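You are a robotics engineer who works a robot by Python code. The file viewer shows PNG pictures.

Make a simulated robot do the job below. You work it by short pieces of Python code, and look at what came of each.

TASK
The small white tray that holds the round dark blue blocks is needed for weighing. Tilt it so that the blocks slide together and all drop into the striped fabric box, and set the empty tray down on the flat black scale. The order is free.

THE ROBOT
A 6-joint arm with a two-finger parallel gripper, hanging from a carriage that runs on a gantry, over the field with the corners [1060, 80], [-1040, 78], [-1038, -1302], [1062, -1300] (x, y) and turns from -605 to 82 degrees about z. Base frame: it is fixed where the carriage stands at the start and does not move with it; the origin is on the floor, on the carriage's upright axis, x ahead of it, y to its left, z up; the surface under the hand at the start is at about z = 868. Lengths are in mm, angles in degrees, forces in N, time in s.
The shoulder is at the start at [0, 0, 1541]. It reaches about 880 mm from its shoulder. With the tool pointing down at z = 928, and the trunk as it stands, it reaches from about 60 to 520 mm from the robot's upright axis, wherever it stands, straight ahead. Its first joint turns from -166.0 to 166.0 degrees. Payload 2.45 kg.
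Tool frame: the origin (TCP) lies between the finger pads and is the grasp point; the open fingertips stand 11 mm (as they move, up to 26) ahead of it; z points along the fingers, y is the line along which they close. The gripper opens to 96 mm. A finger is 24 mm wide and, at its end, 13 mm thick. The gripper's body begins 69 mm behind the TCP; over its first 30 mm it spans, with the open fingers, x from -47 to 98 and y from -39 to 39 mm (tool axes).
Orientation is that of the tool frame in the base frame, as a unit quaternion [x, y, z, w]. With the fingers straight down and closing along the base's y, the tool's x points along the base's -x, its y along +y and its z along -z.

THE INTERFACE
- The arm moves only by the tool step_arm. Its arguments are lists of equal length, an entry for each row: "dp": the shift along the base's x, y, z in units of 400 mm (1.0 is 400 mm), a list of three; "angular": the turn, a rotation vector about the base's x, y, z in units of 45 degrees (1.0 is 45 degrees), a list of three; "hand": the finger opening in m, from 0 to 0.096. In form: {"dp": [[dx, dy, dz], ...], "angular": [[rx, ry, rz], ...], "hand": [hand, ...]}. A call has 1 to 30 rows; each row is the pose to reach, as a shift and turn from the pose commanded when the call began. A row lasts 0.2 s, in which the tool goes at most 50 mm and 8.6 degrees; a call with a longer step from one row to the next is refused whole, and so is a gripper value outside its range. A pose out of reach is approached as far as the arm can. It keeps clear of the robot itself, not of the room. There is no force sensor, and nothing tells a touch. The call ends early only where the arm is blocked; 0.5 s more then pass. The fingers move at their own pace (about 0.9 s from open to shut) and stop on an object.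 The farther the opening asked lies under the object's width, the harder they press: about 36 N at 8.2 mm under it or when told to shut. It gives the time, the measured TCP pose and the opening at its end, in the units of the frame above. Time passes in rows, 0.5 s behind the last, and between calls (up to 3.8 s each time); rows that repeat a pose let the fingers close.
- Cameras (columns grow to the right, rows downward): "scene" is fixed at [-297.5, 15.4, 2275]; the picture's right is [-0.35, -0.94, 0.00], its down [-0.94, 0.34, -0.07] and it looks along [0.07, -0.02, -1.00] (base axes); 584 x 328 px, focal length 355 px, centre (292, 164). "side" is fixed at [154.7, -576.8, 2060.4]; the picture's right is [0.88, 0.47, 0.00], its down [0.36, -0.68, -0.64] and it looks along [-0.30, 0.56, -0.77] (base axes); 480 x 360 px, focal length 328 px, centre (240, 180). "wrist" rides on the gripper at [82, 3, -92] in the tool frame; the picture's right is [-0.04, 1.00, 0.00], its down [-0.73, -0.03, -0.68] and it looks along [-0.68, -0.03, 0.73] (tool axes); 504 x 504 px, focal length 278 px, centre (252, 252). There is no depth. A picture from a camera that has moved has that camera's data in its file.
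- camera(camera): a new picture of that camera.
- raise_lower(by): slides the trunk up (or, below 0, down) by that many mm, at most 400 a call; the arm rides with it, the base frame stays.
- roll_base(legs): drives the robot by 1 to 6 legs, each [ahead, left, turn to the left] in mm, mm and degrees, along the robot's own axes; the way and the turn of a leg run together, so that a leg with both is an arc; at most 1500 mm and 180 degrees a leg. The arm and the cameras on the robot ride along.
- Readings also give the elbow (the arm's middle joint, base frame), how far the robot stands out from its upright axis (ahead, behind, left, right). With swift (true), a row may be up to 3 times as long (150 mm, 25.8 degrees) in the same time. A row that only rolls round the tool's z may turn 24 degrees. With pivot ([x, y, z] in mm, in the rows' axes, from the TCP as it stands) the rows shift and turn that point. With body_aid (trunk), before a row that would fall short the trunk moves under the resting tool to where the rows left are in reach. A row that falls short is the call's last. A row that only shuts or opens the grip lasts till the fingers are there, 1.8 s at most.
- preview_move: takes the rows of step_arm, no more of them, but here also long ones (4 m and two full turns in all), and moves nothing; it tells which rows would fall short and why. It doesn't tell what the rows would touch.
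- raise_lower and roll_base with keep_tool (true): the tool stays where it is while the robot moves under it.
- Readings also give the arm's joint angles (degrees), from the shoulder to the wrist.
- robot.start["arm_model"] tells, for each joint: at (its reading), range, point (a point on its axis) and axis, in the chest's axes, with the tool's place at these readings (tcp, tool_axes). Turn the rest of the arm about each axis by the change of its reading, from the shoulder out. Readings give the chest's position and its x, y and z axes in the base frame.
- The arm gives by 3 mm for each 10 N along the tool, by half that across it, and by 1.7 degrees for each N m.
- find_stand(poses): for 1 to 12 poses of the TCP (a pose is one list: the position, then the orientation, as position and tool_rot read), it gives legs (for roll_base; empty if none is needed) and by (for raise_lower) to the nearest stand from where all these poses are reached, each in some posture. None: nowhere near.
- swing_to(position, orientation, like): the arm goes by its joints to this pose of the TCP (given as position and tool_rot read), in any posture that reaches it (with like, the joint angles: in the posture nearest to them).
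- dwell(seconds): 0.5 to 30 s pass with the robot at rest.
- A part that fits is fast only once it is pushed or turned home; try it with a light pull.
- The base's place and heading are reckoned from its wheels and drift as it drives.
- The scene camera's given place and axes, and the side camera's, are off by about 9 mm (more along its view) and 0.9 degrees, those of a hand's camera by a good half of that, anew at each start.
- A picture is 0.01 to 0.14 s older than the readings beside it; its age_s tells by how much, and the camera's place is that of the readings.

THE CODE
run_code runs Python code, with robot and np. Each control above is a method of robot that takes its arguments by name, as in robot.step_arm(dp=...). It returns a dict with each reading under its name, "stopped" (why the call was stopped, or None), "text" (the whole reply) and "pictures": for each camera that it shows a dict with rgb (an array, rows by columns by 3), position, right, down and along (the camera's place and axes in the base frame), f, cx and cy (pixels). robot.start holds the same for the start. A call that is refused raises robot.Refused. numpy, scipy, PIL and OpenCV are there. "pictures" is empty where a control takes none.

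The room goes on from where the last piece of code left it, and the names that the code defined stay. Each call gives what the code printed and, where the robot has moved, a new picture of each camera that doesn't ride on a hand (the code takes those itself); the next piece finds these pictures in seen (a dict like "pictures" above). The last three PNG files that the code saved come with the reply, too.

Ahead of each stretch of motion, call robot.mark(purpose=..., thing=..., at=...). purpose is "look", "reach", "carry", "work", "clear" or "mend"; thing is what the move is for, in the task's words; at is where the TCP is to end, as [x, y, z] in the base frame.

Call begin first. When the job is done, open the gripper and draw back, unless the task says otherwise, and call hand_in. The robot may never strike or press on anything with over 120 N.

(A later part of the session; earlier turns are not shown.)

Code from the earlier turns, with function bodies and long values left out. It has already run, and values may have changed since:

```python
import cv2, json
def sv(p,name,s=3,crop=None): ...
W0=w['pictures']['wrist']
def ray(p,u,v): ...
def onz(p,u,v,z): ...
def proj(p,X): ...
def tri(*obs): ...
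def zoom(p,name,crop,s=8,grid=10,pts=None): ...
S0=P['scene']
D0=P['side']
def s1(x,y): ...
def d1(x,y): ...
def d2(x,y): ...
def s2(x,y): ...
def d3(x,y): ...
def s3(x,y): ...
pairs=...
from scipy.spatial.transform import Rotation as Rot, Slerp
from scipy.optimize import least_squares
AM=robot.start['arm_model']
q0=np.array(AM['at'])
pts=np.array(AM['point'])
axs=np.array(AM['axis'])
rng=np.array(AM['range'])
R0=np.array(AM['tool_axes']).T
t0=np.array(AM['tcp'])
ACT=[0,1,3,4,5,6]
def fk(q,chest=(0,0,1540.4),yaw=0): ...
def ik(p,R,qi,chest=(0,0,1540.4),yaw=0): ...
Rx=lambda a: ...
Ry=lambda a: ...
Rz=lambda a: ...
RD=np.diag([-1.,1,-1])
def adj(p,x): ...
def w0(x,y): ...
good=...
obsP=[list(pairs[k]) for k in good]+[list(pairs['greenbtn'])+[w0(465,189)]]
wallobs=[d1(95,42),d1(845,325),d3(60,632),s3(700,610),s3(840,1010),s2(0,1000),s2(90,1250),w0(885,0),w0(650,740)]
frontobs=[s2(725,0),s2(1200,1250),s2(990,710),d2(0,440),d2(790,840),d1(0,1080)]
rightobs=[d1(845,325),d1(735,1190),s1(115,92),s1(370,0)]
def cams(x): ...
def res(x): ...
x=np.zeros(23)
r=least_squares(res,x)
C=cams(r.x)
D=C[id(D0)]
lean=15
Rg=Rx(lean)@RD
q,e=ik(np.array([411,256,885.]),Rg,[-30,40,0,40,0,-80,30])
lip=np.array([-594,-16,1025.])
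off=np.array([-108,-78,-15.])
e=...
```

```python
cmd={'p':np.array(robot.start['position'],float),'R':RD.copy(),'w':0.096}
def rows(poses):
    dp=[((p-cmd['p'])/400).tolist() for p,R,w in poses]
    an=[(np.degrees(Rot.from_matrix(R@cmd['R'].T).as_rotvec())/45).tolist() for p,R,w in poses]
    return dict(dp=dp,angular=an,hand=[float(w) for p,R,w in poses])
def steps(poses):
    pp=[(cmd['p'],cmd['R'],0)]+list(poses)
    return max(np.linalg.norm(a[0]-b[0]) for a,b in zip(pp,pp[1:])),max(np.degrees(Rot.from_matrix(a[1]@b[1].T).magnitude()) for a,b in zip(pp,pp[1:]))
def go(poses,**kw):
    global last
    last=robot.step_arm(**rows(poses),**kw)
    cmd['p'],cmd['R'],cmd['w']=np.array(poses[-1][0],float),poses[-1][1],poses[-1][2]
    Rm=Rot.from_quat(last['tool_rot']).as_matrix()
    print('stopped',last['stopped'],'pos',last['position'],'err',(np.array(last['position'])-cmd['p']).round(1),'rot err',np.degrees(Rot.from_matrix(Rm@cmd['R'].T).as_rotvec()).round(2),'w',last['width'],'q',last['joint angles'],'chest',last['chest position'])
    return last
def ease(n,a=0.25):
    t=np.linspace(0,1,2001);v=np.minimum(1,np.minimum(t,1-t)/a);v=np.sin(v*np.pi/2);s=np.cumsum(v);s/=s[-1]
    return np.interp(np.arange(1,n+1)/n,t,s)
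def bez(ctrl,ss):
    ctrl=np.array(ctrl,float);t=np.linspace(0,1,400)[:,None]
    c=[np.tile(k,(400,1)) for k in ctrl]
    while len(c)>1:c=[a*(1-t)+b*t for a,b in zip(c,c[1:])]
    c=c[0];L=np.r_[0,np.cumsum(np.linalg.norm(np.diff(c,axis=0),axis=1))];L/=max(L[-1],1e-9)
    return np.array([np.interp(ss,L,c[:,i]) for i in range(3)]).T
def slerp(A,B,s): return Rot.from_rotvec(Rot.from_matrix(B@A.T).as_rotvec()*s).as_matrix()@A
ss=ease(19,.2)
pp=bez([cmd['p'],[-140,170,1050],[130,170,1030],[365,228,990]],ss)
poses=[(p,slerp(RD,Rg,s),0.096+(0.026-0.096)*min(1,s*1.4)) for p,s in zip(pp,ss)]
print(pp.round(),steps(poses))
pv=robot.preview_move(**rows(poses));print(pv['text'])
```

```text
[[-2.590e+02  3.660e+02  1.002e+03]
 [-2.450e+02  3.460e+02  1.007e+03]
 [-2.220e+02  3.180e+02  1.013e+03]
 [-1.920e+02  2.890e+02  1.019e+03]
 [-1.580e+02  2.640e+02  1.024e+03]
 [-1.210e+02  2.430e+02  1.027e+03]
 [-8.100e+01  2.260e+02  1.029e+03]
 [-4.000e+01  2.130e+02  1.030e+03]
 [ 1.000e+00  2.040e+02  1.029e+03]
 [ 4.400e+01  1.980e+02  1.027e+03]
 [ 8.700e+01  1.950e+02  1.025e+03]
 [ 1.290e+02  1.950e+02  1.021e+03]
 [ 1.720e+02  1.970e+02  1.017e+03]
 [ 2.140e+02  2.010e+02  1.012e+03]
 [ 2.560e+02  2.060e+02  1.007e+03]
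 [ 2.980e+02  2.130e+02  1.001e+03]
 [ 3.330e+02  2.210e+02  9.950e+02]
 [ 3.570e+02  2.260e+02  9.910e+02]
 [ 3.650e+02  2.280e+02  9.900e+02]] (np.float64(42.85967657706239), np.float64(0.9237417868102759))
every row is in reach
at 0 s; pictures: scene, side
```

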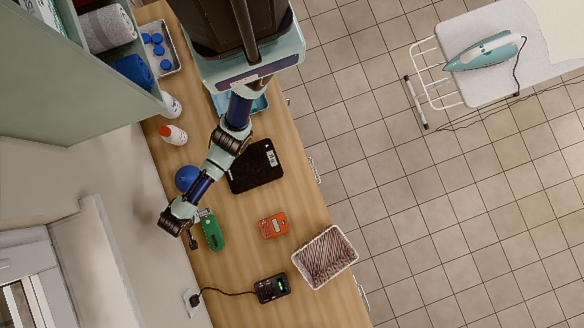

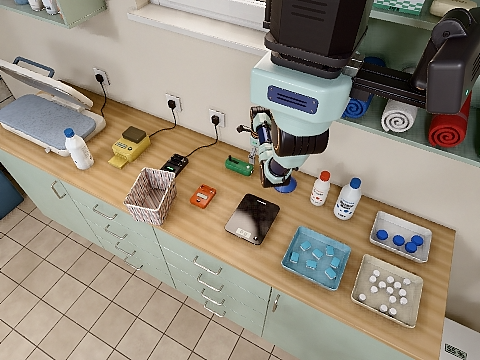

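```python
robot.mark(purpose='reach',thing='small white tray with the round dark blue blocks',at=[405,256,885])
go(poses)
W1=robot.camera(camera='wrist')['pictures']['wrist'];sv(W1,'wrist.png',2)
print({a:b for a,b in W1.items() if a!='rgb'})
```

```text
stopped None pos [363.3, 228.5, 988.3] err [-1.7  0.5 -1.7] rot err [-0.07  0.34  0.04] w 25.9 q [-25.1, 9.8, 0.0, 87.9, 13.6, -91.5, 26.2] chest [0.0, -0.3, 1540.4]
{'position': array([ 281.7,  205.9, 1079.2]), 'right': array([0.0409, 0.9655, 0.2572]), 'down': array([ 0.7374, -0.2029,  0.6442]), 'along': array([ 0.6742,  0.1634, -0.7202]), 'f': 278.5, 'cx': 252.0, 'cy': 252.0, 'age_s': 0.039}
at 4 s; pictures: scene, side, wrist.png
```

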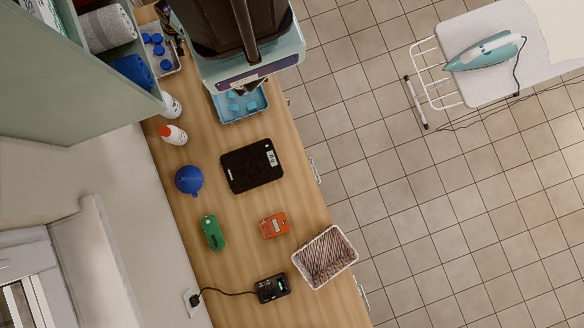

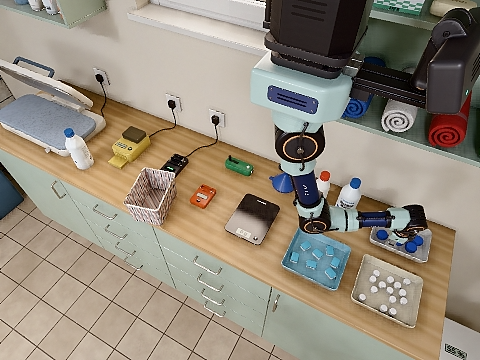

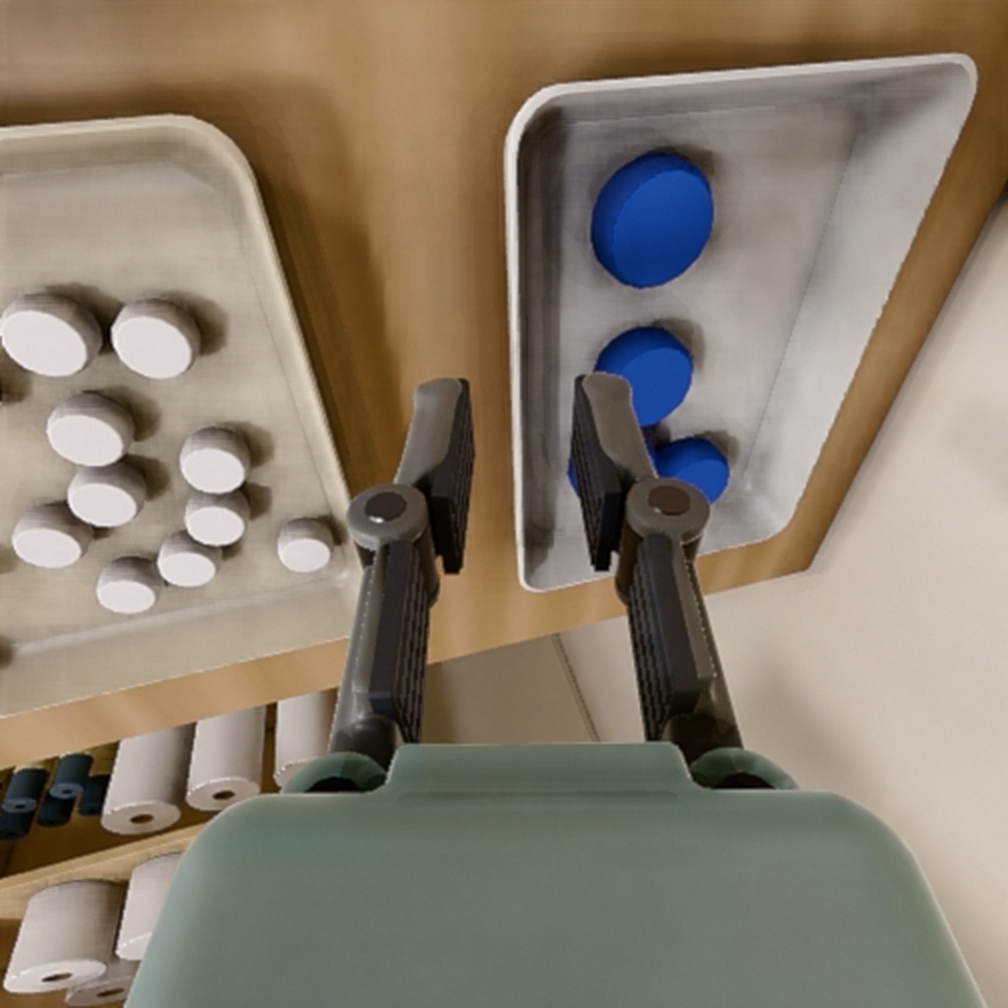

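```python
zoom(W1,'a.png',(240,10,500,170),5,grid=20)
zoom(W1,'b.png',(170,160,440,320),5,grid=20)
zoom(D0,'c.png',(362,203,440,270),14,grid=5)
S1=seen['scene'];D1=seen['side']
```

```text
at 4 s; pictures: a.png, b.png, c.png
```

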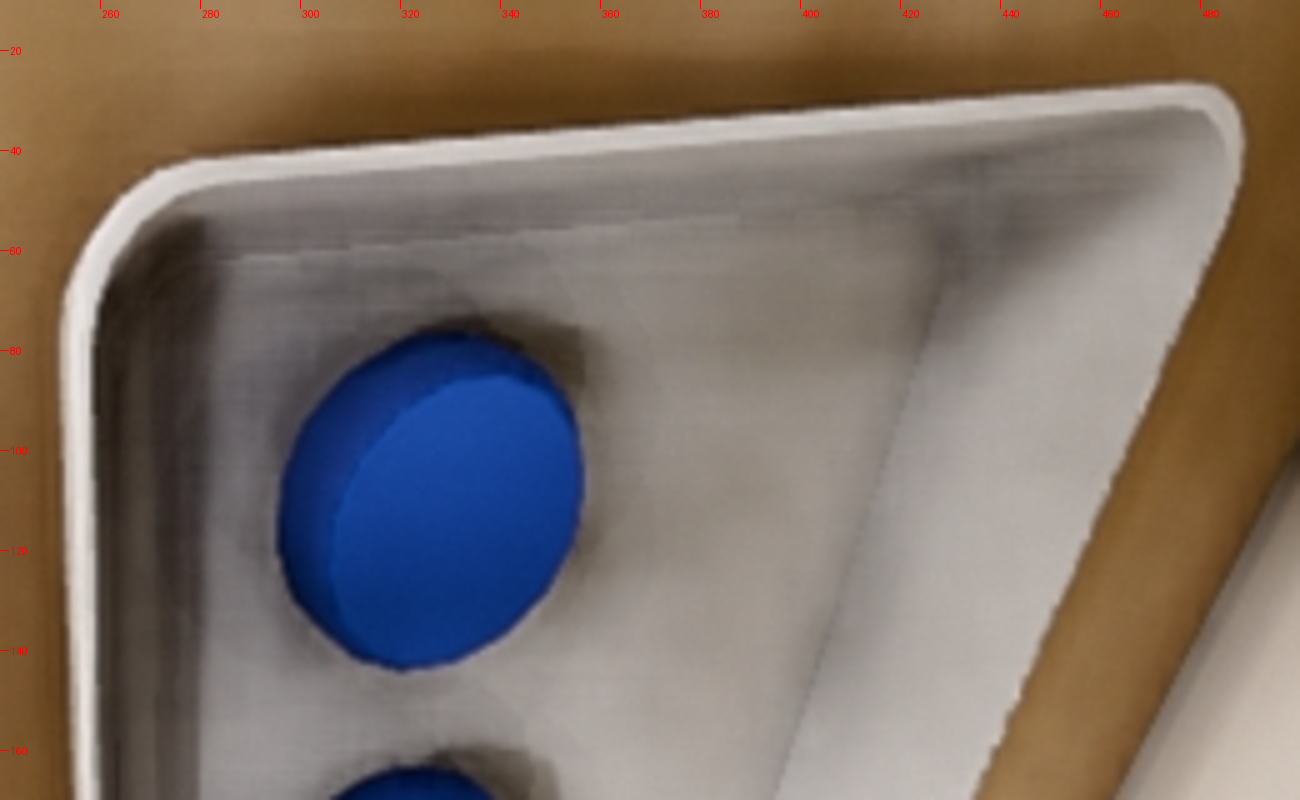

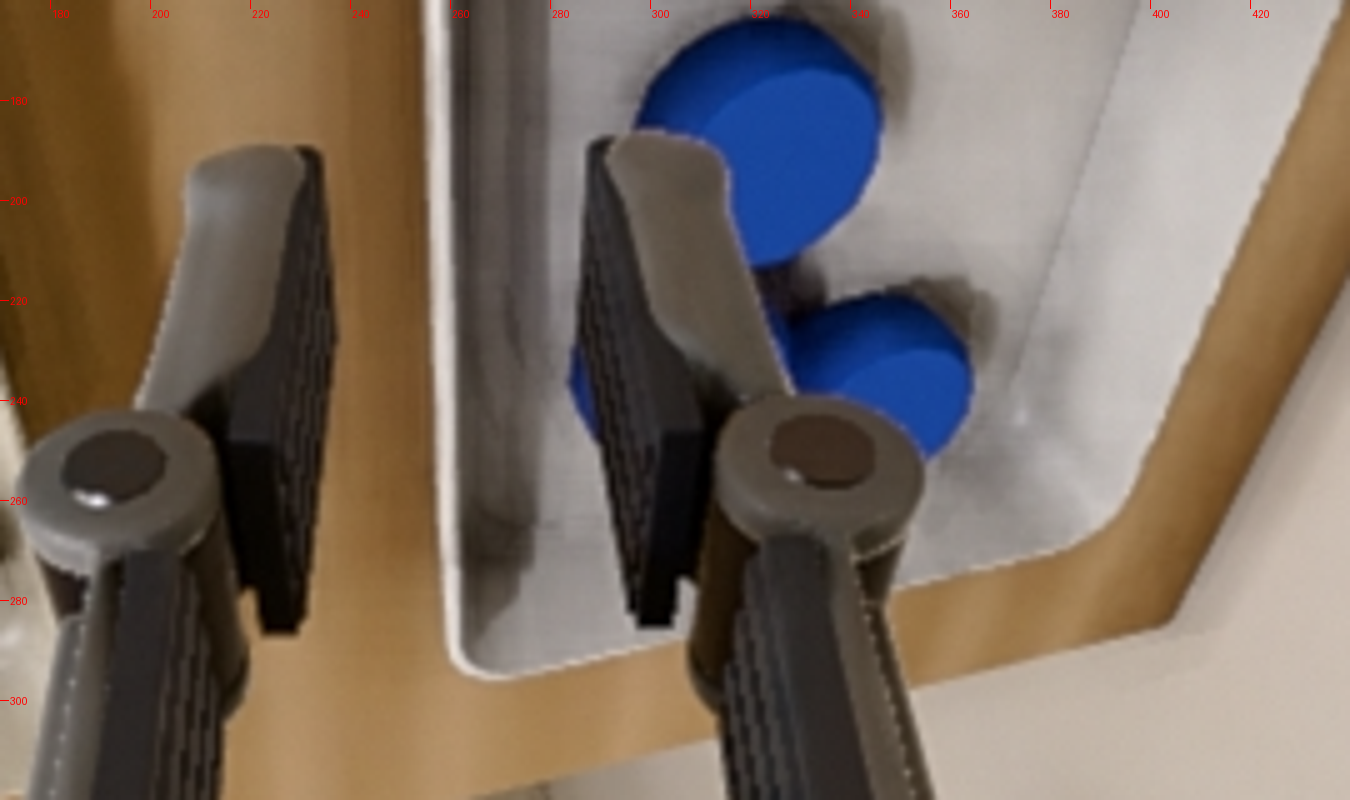

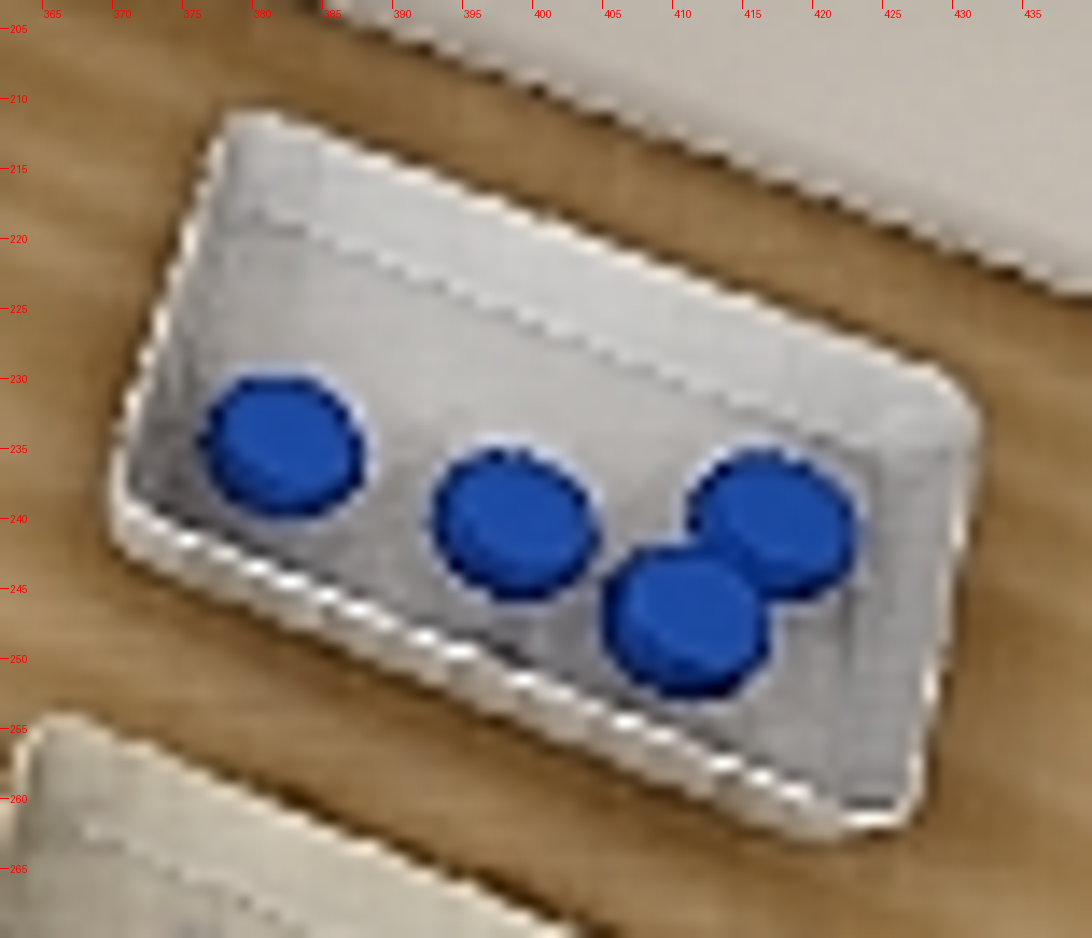

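```python
T0=(np.array(robot.start['position']),Rot.from_quat(robot.start['tool_rot']).as_matrix())
T1=(np.array(last['position']),Rot.from_quat(last['tool_rot']).as_matrix())
def adjw(p,T,x):
    return adj(p,np.r_[T[1]@x[:3],T[1]@x[3:6]])
def wa(x,y): return (W1,240+x/5,10+y/5)
def wb(x,y): return (W1,170+x/5,160+y/5)
def dc(x,y): return (D0,362+x/14,203+y/14)
def cams(x): return {id(S0):adj(S0,x[0:6]),id(D0):adj(D0,x[6:12]),id(W0):adjw(W0,T0,x[12:18]),id(W1):adjw(W1,T1,x[12:18])}
obsP=[list(pairs[k]) for k in good[2:]]+[list(pairs['greenbtn'])+[w0(465,189)],[s1(408,576),dc(285,437),wa(457,522)],[s1(347,447),dc(516,513),wb(778,168)]]
wallobs=[d1(95,42),d1(845,325),d3(60,632),s3(700,610),s3(840,1010),s2(0,1000),s2(90,1250),w0(885,0),w0(650,740),wa(1299,448),wb(1170,622)]
rightobs=[d1(845,325),d1(735,1190),s1(115,92),s1(370,0),wb(1170,622),wb(500,793)]
# rim outer edges: (axis, sign, obs)
rim=[(1,-1,[wa(60,350),wa(75,780),wb(443,620),dc(190,546),dc(760,785),s1(422,240),s1(540,560)]),
(1,1,[wa(1215,250),wa(975,795),wb(1140,485),dc(320,125),dc(900,350)]),
(0,-1,[wa(250,154),wa(1150,84),dc(205,160),dc(120,430),s1(350,706),s1(510,643)]),
(0,1,[wb(540,675),wb(1040,555),dc(975,480),dc(925,760),s1(180,238),s1(345,174)])]
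flo=[(1,1,[wa(932,310),wa(778,795),wb(1020,370),dc(320,237),dc(800,430)]),(0,-1,[wa(260,260),wa(730,216)]),(1,-1,[wa(205,400),wb(548,200)]),(0,1,[dc(868,520),dc(845,720)])]
pads=[((1,-1,0),wb(320,152)),((1,1,0),wb(588,142)),((-1,-1,0),wb(337,335)),((-1,1,0),wb(577,328)),((1,-1,1),wb(268,440)),((1,1,1),wb(665,432)),((-1,-1,1),wb(297,632)),((-1,1,1),wb(638,627))]
def res2(x,show=False):
    C=cams(x);r=[]
    for ob in obsP:
        A=np.zeros((3,3));b=np.zeros(3)
        for p,u,v in ob:
            o,d=ray(C[id(p)],u,v);M=(np.eye(3)-np.outer(d,d))*(25 if (p is W0 or p is W1) else 1);A+=M;b+=M@o
        X=np.linalg.solve(A,b)
        if show and len(ob)==3:print(X.round(1))
        for p,u,v in ob: r+=list((proj(C[id(p)],X)-(u,v))/0.5)
    for p,u,v in wallobs:
        X=onz(C[id(p)],u,v,x[21]);r.append((X[1]-x[18]-x[22]*X[0])/2.5)
    for p,u,v in frontobs:
        X=onz(C[id(p)],u,v,x[21]);r.append((X[1]-x[19]-x[22]*X[0])/5)
    for p,u,v in rightobs:
        X=onz(C[id(p)],u,v,x[21]);r.append((X[0]-x[20]+x[22]*X[1])/3)
    cx,cy,yaw,a,b,zr,ins=x[23:30];Y=Rz(yaw)
    for L,z,dim,sg in((rim,zr,(a,b),1),(flo,x[21]+2.5,(a-ins,b-ins),2)):
        for ax,s,ob in L:
            e=[]
            for p,u,v in ob:
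                X=Y.T@(onz(C[id(p)],u,v,z)-[cx,cy,0]);e.append(X[ax]-s*dim[ax]);r.append(e[-1]/(0.7 if p is W1 else 2.5)/sg)
            if show:print(ax,s,np.round(e,1))
    hw,zt,zb=x[30:33]
    for (sx,sy,k),(p,u,v) in pads:
        X=T1[0]+T1[1]@[sx*hw,sy*12.95,zb if k else zt];r+=list((proj(C[id(p)],X)-(u,v))/1.)
        if show: print('pad',np.round(r[-2:],1))
    r+=list(x[0:3]/.6)+list(x[3:6]/7)+list(x[6:9]/.6)+list(x[9:12]/7)+list(x[12:15]/.35)+list(x[15:18]/3.5)+[(x[21]-868)/2,x[22]/.01,(hw-11.5)/1]
    return np.array(r)
x=np.r_[r.x,411,330,0,108,76,900,12,11,20,-15]
r2=least_squares(res2,x,loss='soft_l1');np.set_printoptions(suppress=True);print(r2.x.round(2),r2.cost);res2(r2.x,True)
print('tray',r2.x[23:30].round(1),'pad',r2.x[30:].round(1))
```

```text
[ -0.12   0.08  -0.64   7.02   1.05   2.     0.19  -0.26   0.02  -2.07
  -0.66   3.16   0.02  -0.09  -0.22  -6.59  -2.99  -1.77 488.26 -93.41
 622.87 866.82  -0.   419.28 332.89   0.16 112.47  82.51 897.14  17.62
  10.49  16.8  -22.46] 43.64528667753134
[-295.8  360.7  906.4]
[352.3 309.6 888.5]
[417.5 315.1 888.7]
1 -1 [-0.2 -0.2 -0.7  1.4  0.8  0.2  0.5]
1 1 [-0.  -0.9  0.5  1.3  0.8]
0 -1 [ 0.3  0.8  0.5  0.4 -3.4 -2. ]
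0 1 [ 0.2  0.1 -1.5 -1.8 -1.2  0.2]
1 1 [-0.6  0.5  0.3  0.4 -1.2]
0 -1 [-2.8 -2.6]
1 -1 [10.3 11.9]
0 1 [-0.9  2.9]
pad [-2.  -0.2]
pad [ 1.6 -0. ]
pad [-1.9 -0.1]
pad [ 1.5 -0.2]
pad [2.5 0.2]
pad [-2.8 -0.2]
pad [1.9 0.5]
pad [-1.7  0. ]
tray [419.3 332.9   0.2 112.5  82.5 897.1  17.6] pad [ 10.5  16.8 -22.5]
at 4 s; pictures: none, as the robot has not moved
```

```python
flo=[(1,1,[wa(932,310),wa(778,795),wb(1020,370),dc(320,237),dc(800,430)]),(0,-1,[wa(260,260),wa(730,216)]),(0,1,[dc(868,520),dc(845,720)])]
import inspect
def res3(x,show=False):
    r=res2(x[:33],show)
    n=len(r);C=cams(x);hw,zt,zb=x[30:33];rr=[]
    for (sx,sy,k),(p,u,v) in pads:
        X=T1[0]+T1[1]@[sx*hw,sy*(x[34] if k else x[33]),zb if k else zt];rr+=list((proj(C[id(p)],X)-(u,v))/.7)
    r[n-21-16:n-21]=rr
    return np.r_[r,(x[33]-13)/1,(x[34]-13)/1]
r3=least_squares(res3,np.r_[r2.x,13,13],loss='soft_l1');print(r3.x.round(2),r3.cost);res3(r3.x,True)
print('tray',r3.x[23:30].round(1),'pad',r3.x[30:].round(1))
g=W1['rgb'].astype(float).mean(2)
gg=cv2.GaussianBlur(g,(0,0),0.7);hp=gg-cv2.GaussianBlur(g,(0,0),5)
im=np.clip(128+hp*10,0,255).astype(np.uint8)
zoom({'rgb':np.dstack([im]*3)},'a.png',(240,10,500,310),4,grid=20)
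```

```text
[ -0.11   0.18  -0.62   4.79   0.43   3.08   0.2   -0.17   0.11  -3.54
  -0.68   3.02   0.06  -0.09  -0.24  -1.3   -3.1   -2.87 488.84 -93.44
 618.75 866.23  -0.   413.44 331.47   0.2  111.62  82.1  899.23  14.85
  11.21  23.41 -18.43  12.96  14.73] 16.477855911247758
[-300.9  360.4  906.7]
[347.1 309.3 889.2]
[412.3 314.7 889.6]
1 -1 [ 0.   0.1 -0.4  1.2  0.6  0.6  1. ]
1 1 [-0.  -0.9  0.5  1.6  1.1]
0 -1 [-0.1  0.4  0.2  0.2 -4.  -2.6]
0 1 [ 0.2 -0.  -0.7 -0.8 -0.7  0.7]
1 1 [-0.6  0.5  0.2  0.2 -1.4]
0 -1 [-0.1  0.1]
0 1 [-2.   1.9]
pad [-0.  -0.1]
pad [-0.1  0.2]
pad [-0.1 -0.1]
pad [-0. -0.]
pad [5. 0.]
pad [-5.2 -0.2]
pad [4.  0.3]
pad [-3.7 -0.1]
tray [413.4 331.5   0.2 111.6  82.1 899.2  14.8] pad [ 11.2  23.4 -18.4  13.   14.7]
at 4 s; pictures: a.png
```

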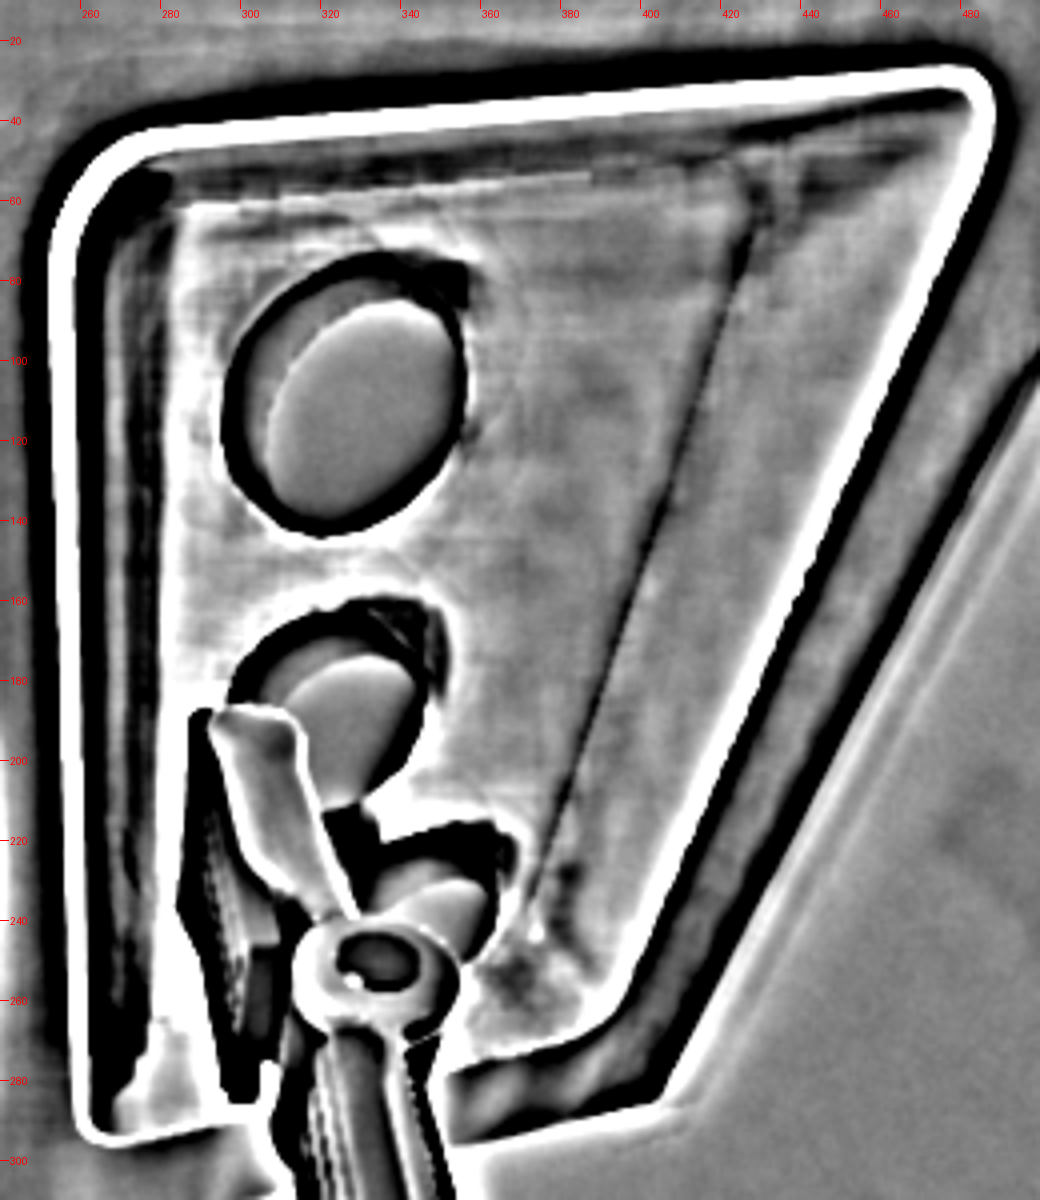

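```python
XC=r3.x.copy();C=cams(XC);S=C[id(S0)];D=C[id(D0)]
Rg=Rx(20)@RD;ap=Rg[:,2]
G=np.array([418,250.3,902.0])
Gc=G+[1.0,-0.3,0.7]   # the arm read a little short and low at the last pose
ss=ease(8,.4)
pp=bez([cmd['p'],Gc-ap*78+[-6,0,0],Gc-ap*62,Gc-ap*45,Gc],ss)
poses=[(p,slerp(cmd['R'],Rg,min(1,s*2)),0.020) for p,s in zip(pp,ss)]
print(pp.round(),steps(poses))
robot.mark(purpose='reach',thing='small white tray with the round dark blue blocks',at=G.tolist())
go(poses)
W2=robot.camera(camera='wrist')['pictures']['wrist'];sv(W2,'wrist.png',2)
T2=(np.array(last['position']),Rot.from_quat(last['tool_rot']).as_matrix())
```

```text
[[370. 228. 989.]
 [383. 227. 984.]
 [401. 227. 975.]
 [414. 230. 959.]
 [418. 237. 939.]
 [419. 243. 921.]
 [419. 248. 907.]
 [419. 250. 903.]] (np.float64(21.130336953100315), np.float64(1.758237976992315))
stopped None pos [416.5, 250.5, 901.4] err [-2.5  0.5 -1.3] rot err [ 0.04 -0.27  0.19] w 19.4 q [-22.7, 22.6, 0.0, 51.4, 20.0, -67.3, 15.7] chest [0.0, -0.3, 1540.4]
at 6 s; pictures: scene, side, wrist.png
```

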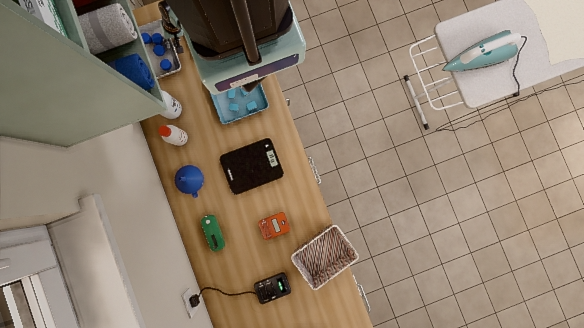

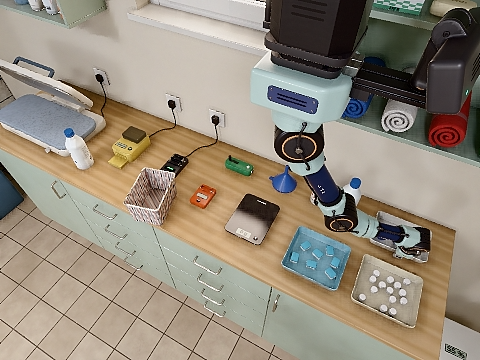

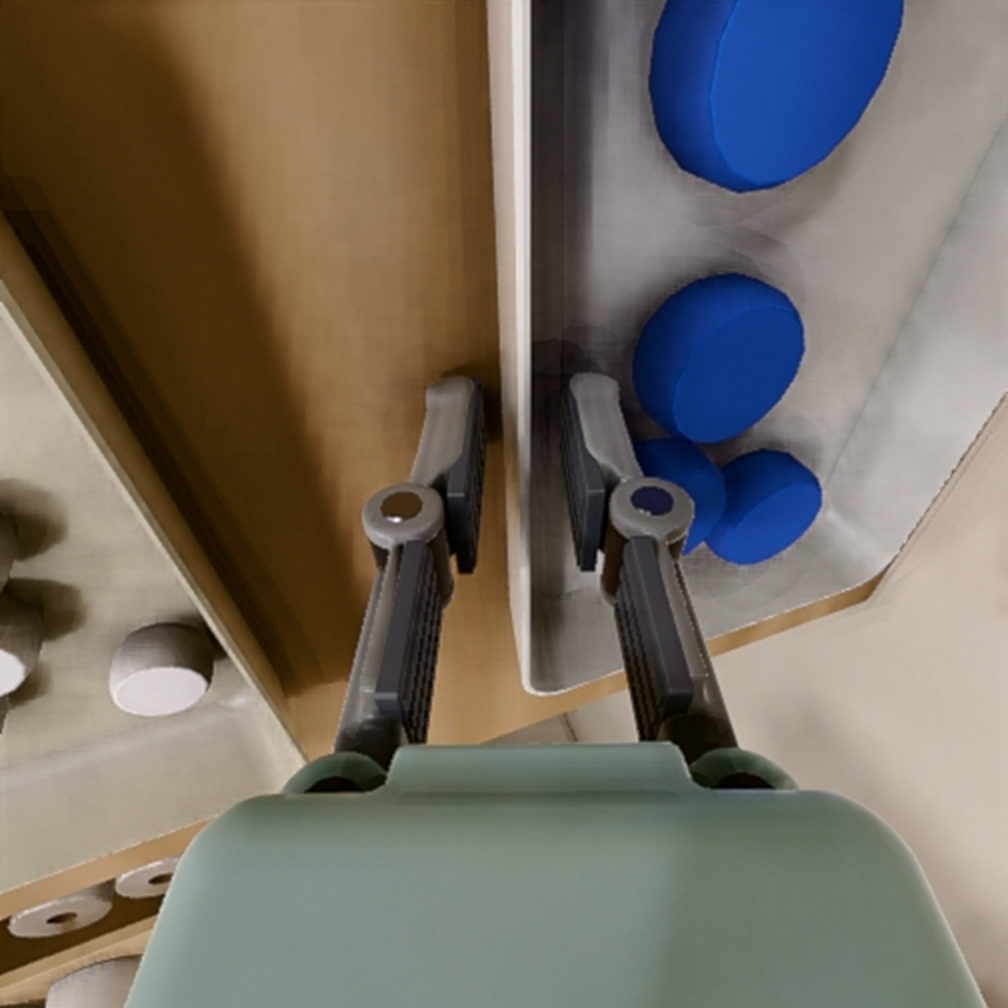

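```python
zoom(W2,'a.png',(200,0,330,200),6,grid=10)
zoom(W2,'b.png',(200,170,330,360),6,grid=10)
W2c=adjw(W2,T2,XC[12:18]);W1c=adjw(W1,T1,XC[12:18])
print(W2c['position'])
g=W2['rgb'].astype(int)
for v in (20,80,140): print(v,[(u,g[v,u,2]) for u in range(242,270)])
```

```text
[335.70848915 218.80849455 989.24500209]
20 [(242, np.int64(28)), (243, np.int64(53)), (244, np.int64(116)), (245, np.int64(136)), (246, np.int64(141)), (247, np.int64(143)), (248, np.int64(143)), (249, np.int64(147)), (250, np.int64(151)), (251, np.int64(158)), (252, np.int64(163)), (253, np.int64(164)), (254, np.int64(165)), (255, np.int64(176)), (256, np.int64(211)), (257, np.int64(219)), (258, np.int64(219)), (259, np.int64(220)), (260, np.int64(217)), (261, np.int64(199)), (262, np.int64(191)), (263, np.int64(199)), (264, np.int64(192)), (265, np.int64(90)), (266, np.int64(26)), (267, np.int64(32)), (268, np.int64(32)), (269, np.int64(30))]
80 [(242, np.int64(31)), (243, np.int64(31)), (244, np.int64(32)), (245, np.int64(43)), (246, np.int64(89)), (247, np.int64(129)), (248, np.int64(136)), (249, np.int64(141)), (250, np.int64(144)), (251, np.int64(149)), (252, np.int64(152)), (253, np.int64(156)), (254, np.int64(158)), (255, np.int64(161)), (256, np.int64(171)), (257, np.int64(209)), (258, np.int64(218)), (259, np.int64(218)), (260, np.int64(217)), (261, np.int64(208)), (262, np.int64(192)), (263, np.int64(197)), (264, np.int64(190)), (265, np.int64(90)), (266, np.int64(31)), (267, np.int64(39)), (268, np.int64(37)), (269, np.int64(35))]
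140 [(242, np.int64(30)), (243, np.int64(28)), (244, np.int64(26)), (245, np.int64(31)), (246, np.int64(32)), (247, np.int64(34)), (248, np.int64(71)), (249, np.int64(125)), (250, np.int64(134)), (251, np.int64(137)), (252, np.int64(140)), (253, np.int64(144)), (254, np.int64(149)), (255, np.int64(151)), (256, np.int64(155)), (257, np.int64(165)), (258, np.int64(207)), (259, np.int64(218)), (260, np.int64(217)), (261, np.int64(215)), (262, np.int64(190)), (263, np.int64(192)), (264, np.int64(184)), (265, np.int64(87)), (266, np.int64(35)), (267, np.int64(40)), (268, np.int64(41)), (269, np.int64(39))]
at 6 s; pictures: a.png, b.png
```

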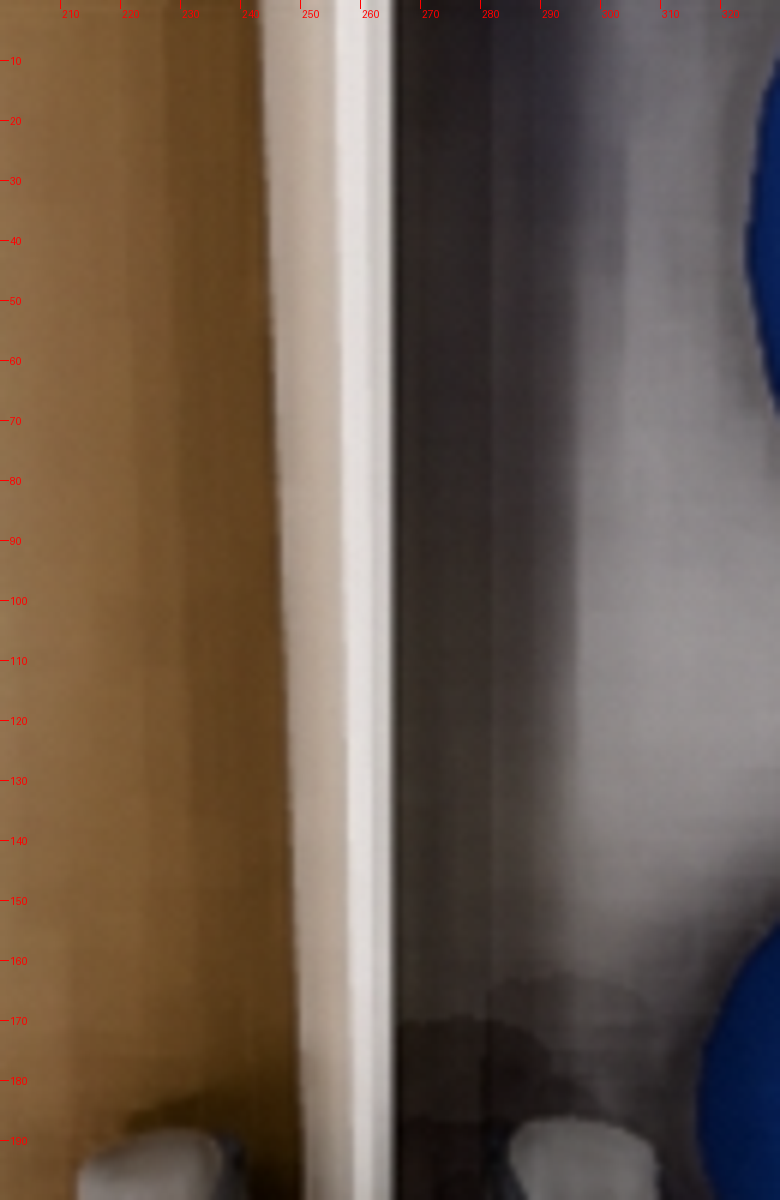

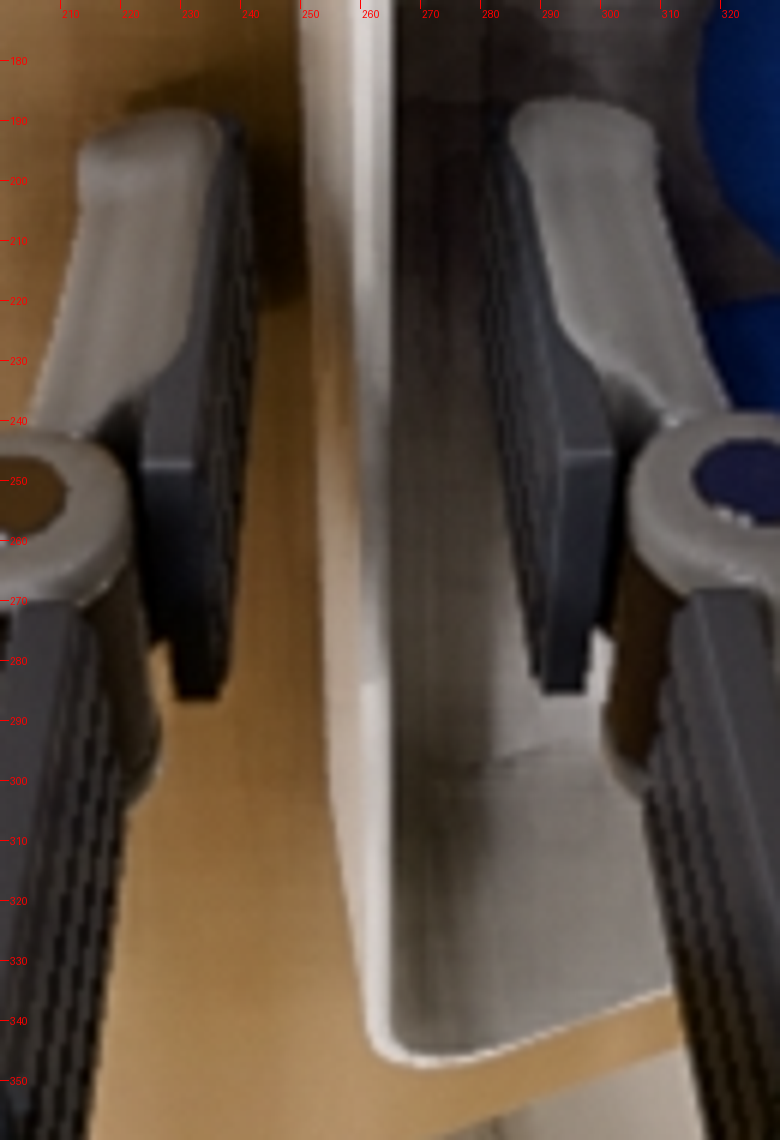

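```python
for zr in (896,899,902,905,908):
    print(zr,'outer rim W2',onz(W2c,256.9,80.5,zr).round(1),'inner',onz(W2c,265.4,80.5,zr).round(1),'W1 outer',onz(W1c,*wa(75,780)[1:],zr).round(1),
      'end rim W1',onz(W1c,*wb(540,675)[1:],zr).round(1),'W2',onz(W2c,200+480/6,170+1060/6,zr).round(1))
for z in (866,868,871): print(z,'foot',onz(W2c,246.5,80.5,z).round(1),onz(W2c,252.8,250,z).round(1))
print('blk2',tri((W2c,739/2,362/2),(W1c,*wb(778,168)[1:])))
print('blk4',tri((W2c,775/2,517/2),(W1c,*wb(895,410)[1:])))
print('corner',tri((W2c,870/2,598/2),(W1c,*wb(1170,622)[1:])))
print('back rim',[ (z,onz(W2c,960/2,460/2,z).round(1),onz(W1c,*wa(975,795)[1:],z).round(1)) for z in (896,899,902,905)])
print('back floor',[ (z,onz(W2c,900/2,310/2,z).round(1),onz(W1c,*wa(778,795)[1:],z).round(1)) for z in (866,869,872,875)])
```

```text
896 outer rim W2 [355.5 253.4 896. ] inner [355.8 256.3 896. ] W1 outer [373.7 250.1 896. ] end rim W1 [529.7 272.1 896. ] W2 [529.8 268.2 896. ]
899 outer rim W2 [354.9 252.3 899. ] inner [355.1 255.1 899. ] W1 outer [372.3 249.4 899. ] end rim W1 [525.7 270.9 899. ] W2 [523.5 266.6 899. ]
902 outer rim W2 [354.2 251.2 902. ] inner [354.5 253.9 902. ] W1 outer [370.8 248.6 902. ] end rim W1 [521.7 269.8 902. ] W2 [517.3 265.  902. ]
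905 outer rim W2 [353.6 250.1 905. ] inner [353.8 252.7 905. ] W1 outer [369.3 247.8 905. ] end rim W1 [517.7 268.7 905. ] W2 [511.  263.4 905. ]
908 outer rim W2 [353. 249. 908.] inner [353.2 251.5 908. ] W1 outer [367.9 247.  908. ] end rim W1 [513.7 267.5 908. ] W2 [504.8 261.8 908. ]
866 foot [361.4 260.1 866. ] [454.4 259.9 866. ]
868 foot [361.  259.4 868. ] [452.5 259.2 868. ]
871 foot [360.4 258.4 871. ] [449.6 258.2 871. ]
blk2 (array([405.8, 311.2, 894.7]), [2.5, 2.5])
blk4 (array([479.5, 354.5, 886.1]), [1.2, 1.2])
corner (array([613.4, 487.2, 866.8]), [1.7, 1.7])
back rim [(896, array([464.7, 421.4, 896. ]), array([402.7, 416.4, 896. ])), (899, array([460.5, 414.9, 899. ]), array([400.7, 412.9, 899. ])), (902, array([456.4, 408.4, 902. ]), array([398.8, 409.4, 902. ])), (905, array([452.2, 401.9, 905. ]), array([396.9, 406. , 905. ]))]
back floor [(866, array([417.4, 398.6, 866. ]), array([414.2, 401.8, 866. ])), (869, array([415.4, 394.2, 869. ]), array([412.3, 399. , 869. ])), (872, array([413.4, 389.9, 872. ]), array([410.5, 396.2, 872. ])), (875, array([411.4, 385.5, 875. ]), array([408.7, 393.4, 875. ]))]
at 6 s; pictures: none, as the robot has not moved
```

```python
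Rg=Rx(13)@RD
tgt=cmd['p']+np.array([0,2.5,-2.2])
poses=[((cmd['p']+tgt)/2,slerp(cmd['R'],Rg,.5),0.016),(tgt,Rg,0.011),(tgt,Rg,0.0)]
robot.mark(purpose='reach',thing='small white tray with the round dark blue blocks',at=[416.5,253,899.2])
go(poses)
W3=robot.camera(camera='wrist')['pictures']['wrist'];sv(W3,'wrist.png',2)
T3=(np.array(last['position']),Rot.from_quat(last['tool_rot']).as_matrix())
```

```text
stopped None pos [417.7, 252.0, 899.7] err [-1.3 -0.5 -0.8] rot err [-0.37  0.1   0.13] w 3.0 q [-26.0, 25.3, 0.0, 48.2, 12.3, -68.5, 21.8] chest [0.0, -0.3, 1540.4]
at 8 s; pictures: scene, side, wrist.png
```

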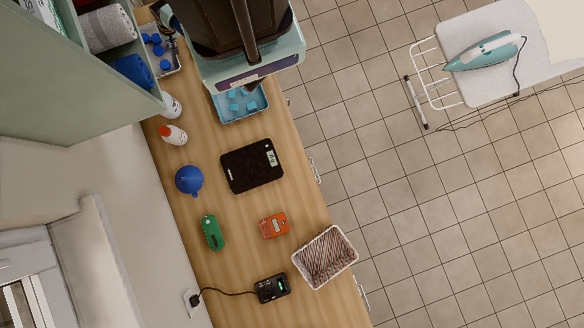

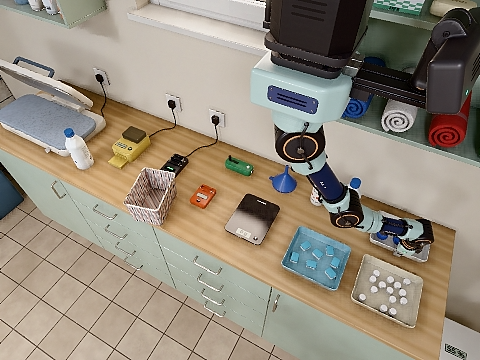

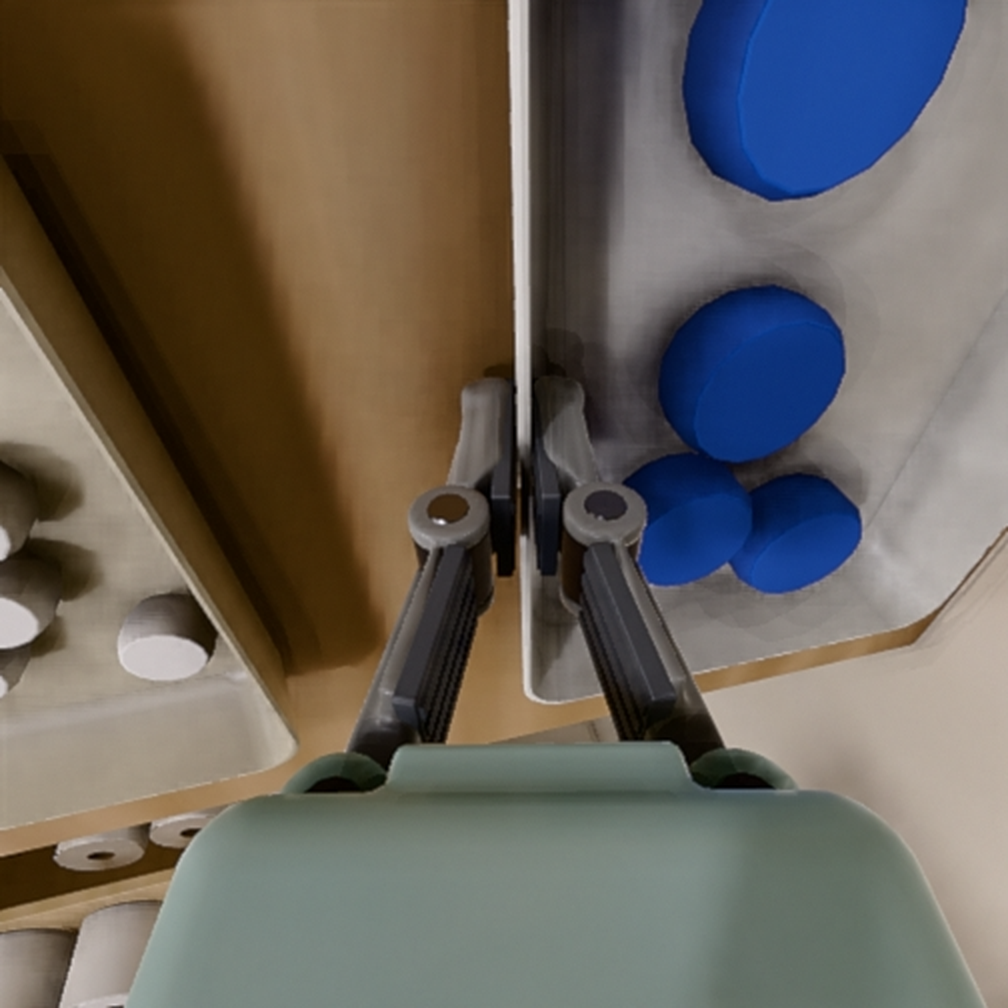

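```python
print('bottle',onz(D,*d3(375,925)[1:],868).round(),onz(S,*s1(470,985)[1:],868).round())
ss=ease(10,.45)
pp=bez([cmd['p'],cmd['p']+[0,0,90],[412,235,1050],[395,170,1065]],ss)
poses=[(p,Rg,0.0) for p in pp]
print(steps(poses))
robot.mark(purpose='carry',thing='small white tray with the round dark blue blocks',at=[-678,-119,1065])
go(poses)
W4=robot.camera(camera='wrist')['pictures']['wrist'];sv(W4,'wrist.png',2)
T4=(np.array(last['position']),Rot.from_quat(last['tool_rot']).as_matrix())
```

```text
bottle [175. 354. 868.] [172. 350. 868.]
(np.float64(30.074188486359233), np.float64(0.0))
stopped None pos [394.0, 169.0, 1064.4] err [-1.  -1.  -0.6] rot err [-0.37  0.1   0.13] w 3.0 q [-17.0, 13.2, 0.0, 98.2, 12.7, -107.3, 21.0] chest [-0.2, -0.4, 1540.4]
at 10 s; pictures: scene, side, wrist.png
```

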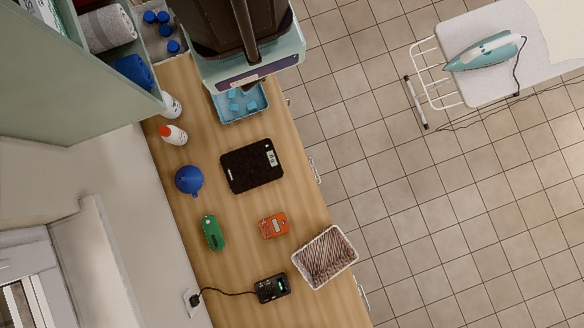

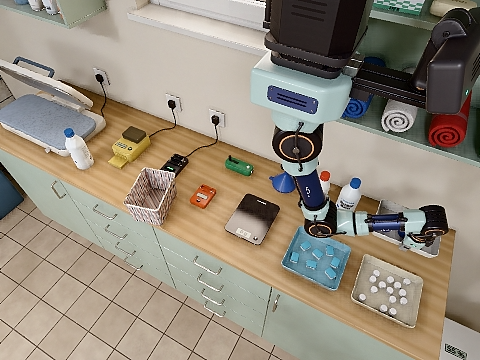

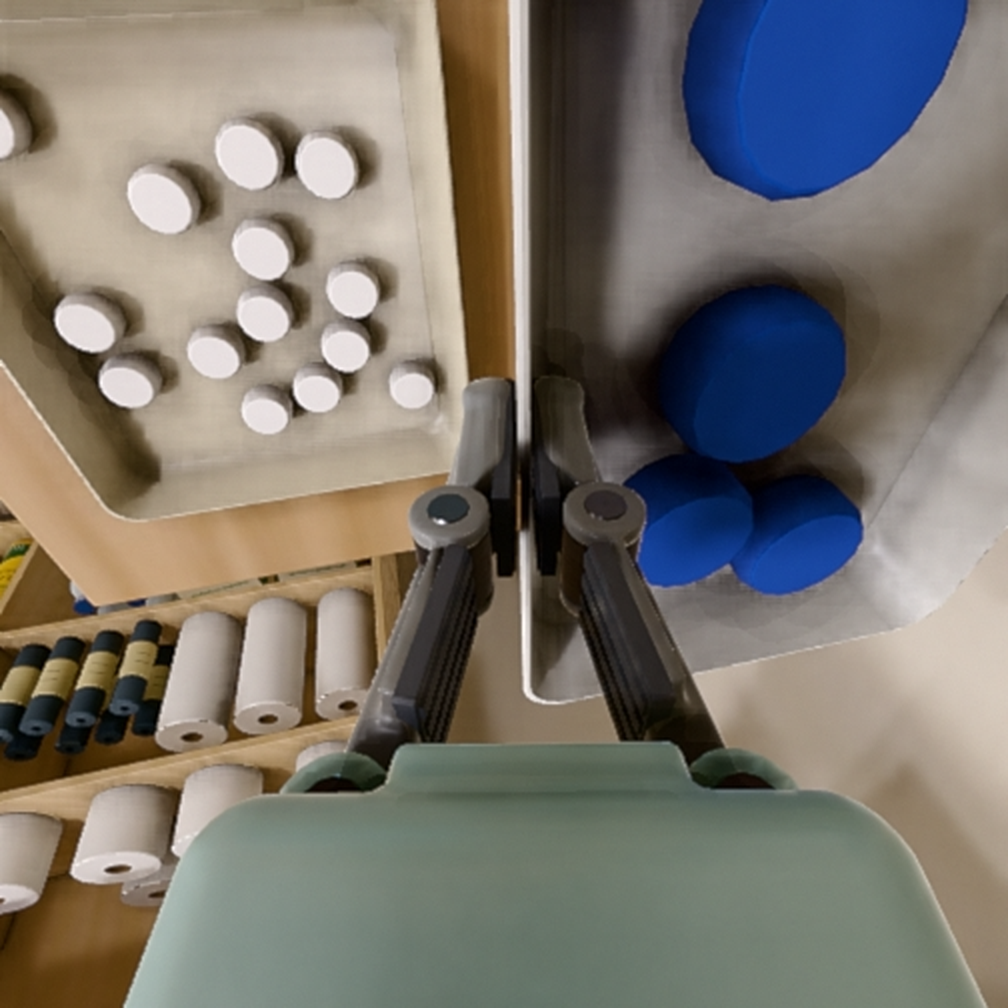

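```python
c=(-340,-330,1540.4);qq=np.array(last['joint angles']);ok=True
for s in np.linspace(0,1,9):
    p=np.array([55,-160,1065.])*(1-s)+np.array([-678,-119,1065.])*s+[0,60*np.sin(np.pi*s),0]
    qq,e=ik(p,Rz(15*s)@Rg,qq,c);print(p.round(),qq.round(),round(e,1));ok&=e<1
if ok:
    robot.mark(purpose='carry',thing='small white tray with the round dark blue blocks',at=[-678,-119,1065])
    before=last
    last=robot.roll_base(legs=[[-340,-330,0]]);print(last['text'])
    W5=robot.camera(camera='wrist')['pictures']['wrist'];sv(W5,'wrist.png',2)
```

```text
[  55. -160. 1065.] [ -17.   13.    0.   98.   13. -107.   21.] 0.0
[ -37. -132. 1065.] [ -26.    2.    0.  113.   13. -109.   29.] 0.0
[-128. -107. 1065.] [ -39.   -8.    0.  123.   11. -107.   39.] 0.0
[-220.  -89. 1065.] [ -57.  -16.    0.  130.    8. -104.   54.] 0.0
[-312.  -80. 1065.] [ -80.  -21.    0.  133.    4. -100.   74.] 0.0
[-403.  -79. 1065.] [-105.  -20.    0.  133.   -1. -100.   95.] 0.0
[-495.  -87. 1065.] [-127.  -14.    0.  128.   -6. -103.  114.] 0.0
[-586. -101. 1065.] [-143.   -5.    0.  120.   -8. -105.  126.] 0.0
[-678. -119. 1065.] [-153.    6.    0.  108.  -10. -105.  135.] 0.0
time: 12.8
position: [48.1, -158.8, 1065.1]
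tool_rot: [-0.001, 0.993, 0.115, 0.001]
width: 3.0
joint angles: [-16.7, 12.9, 0.0, 98.5, 13.0, -106.9, 20.8]
elbow: [-237.5, -290.2, 1203.0]
trunk travel left (down, up): [-575.0, 27.0]
robot x, y, heading: [-346.3, -324.7, -0.3]
stands out: [442.0, 94.0, 188.0, 120.0]
chest position: [-347.0, -325.7, 1540.9]
chest axes: [[1.0, -0.0041, -0.0001], [0.0041, 1.0, 0.0], [0.0001, 0.0, 1.0]]
at 13 s; pictures: scene, side, wrist.png
```

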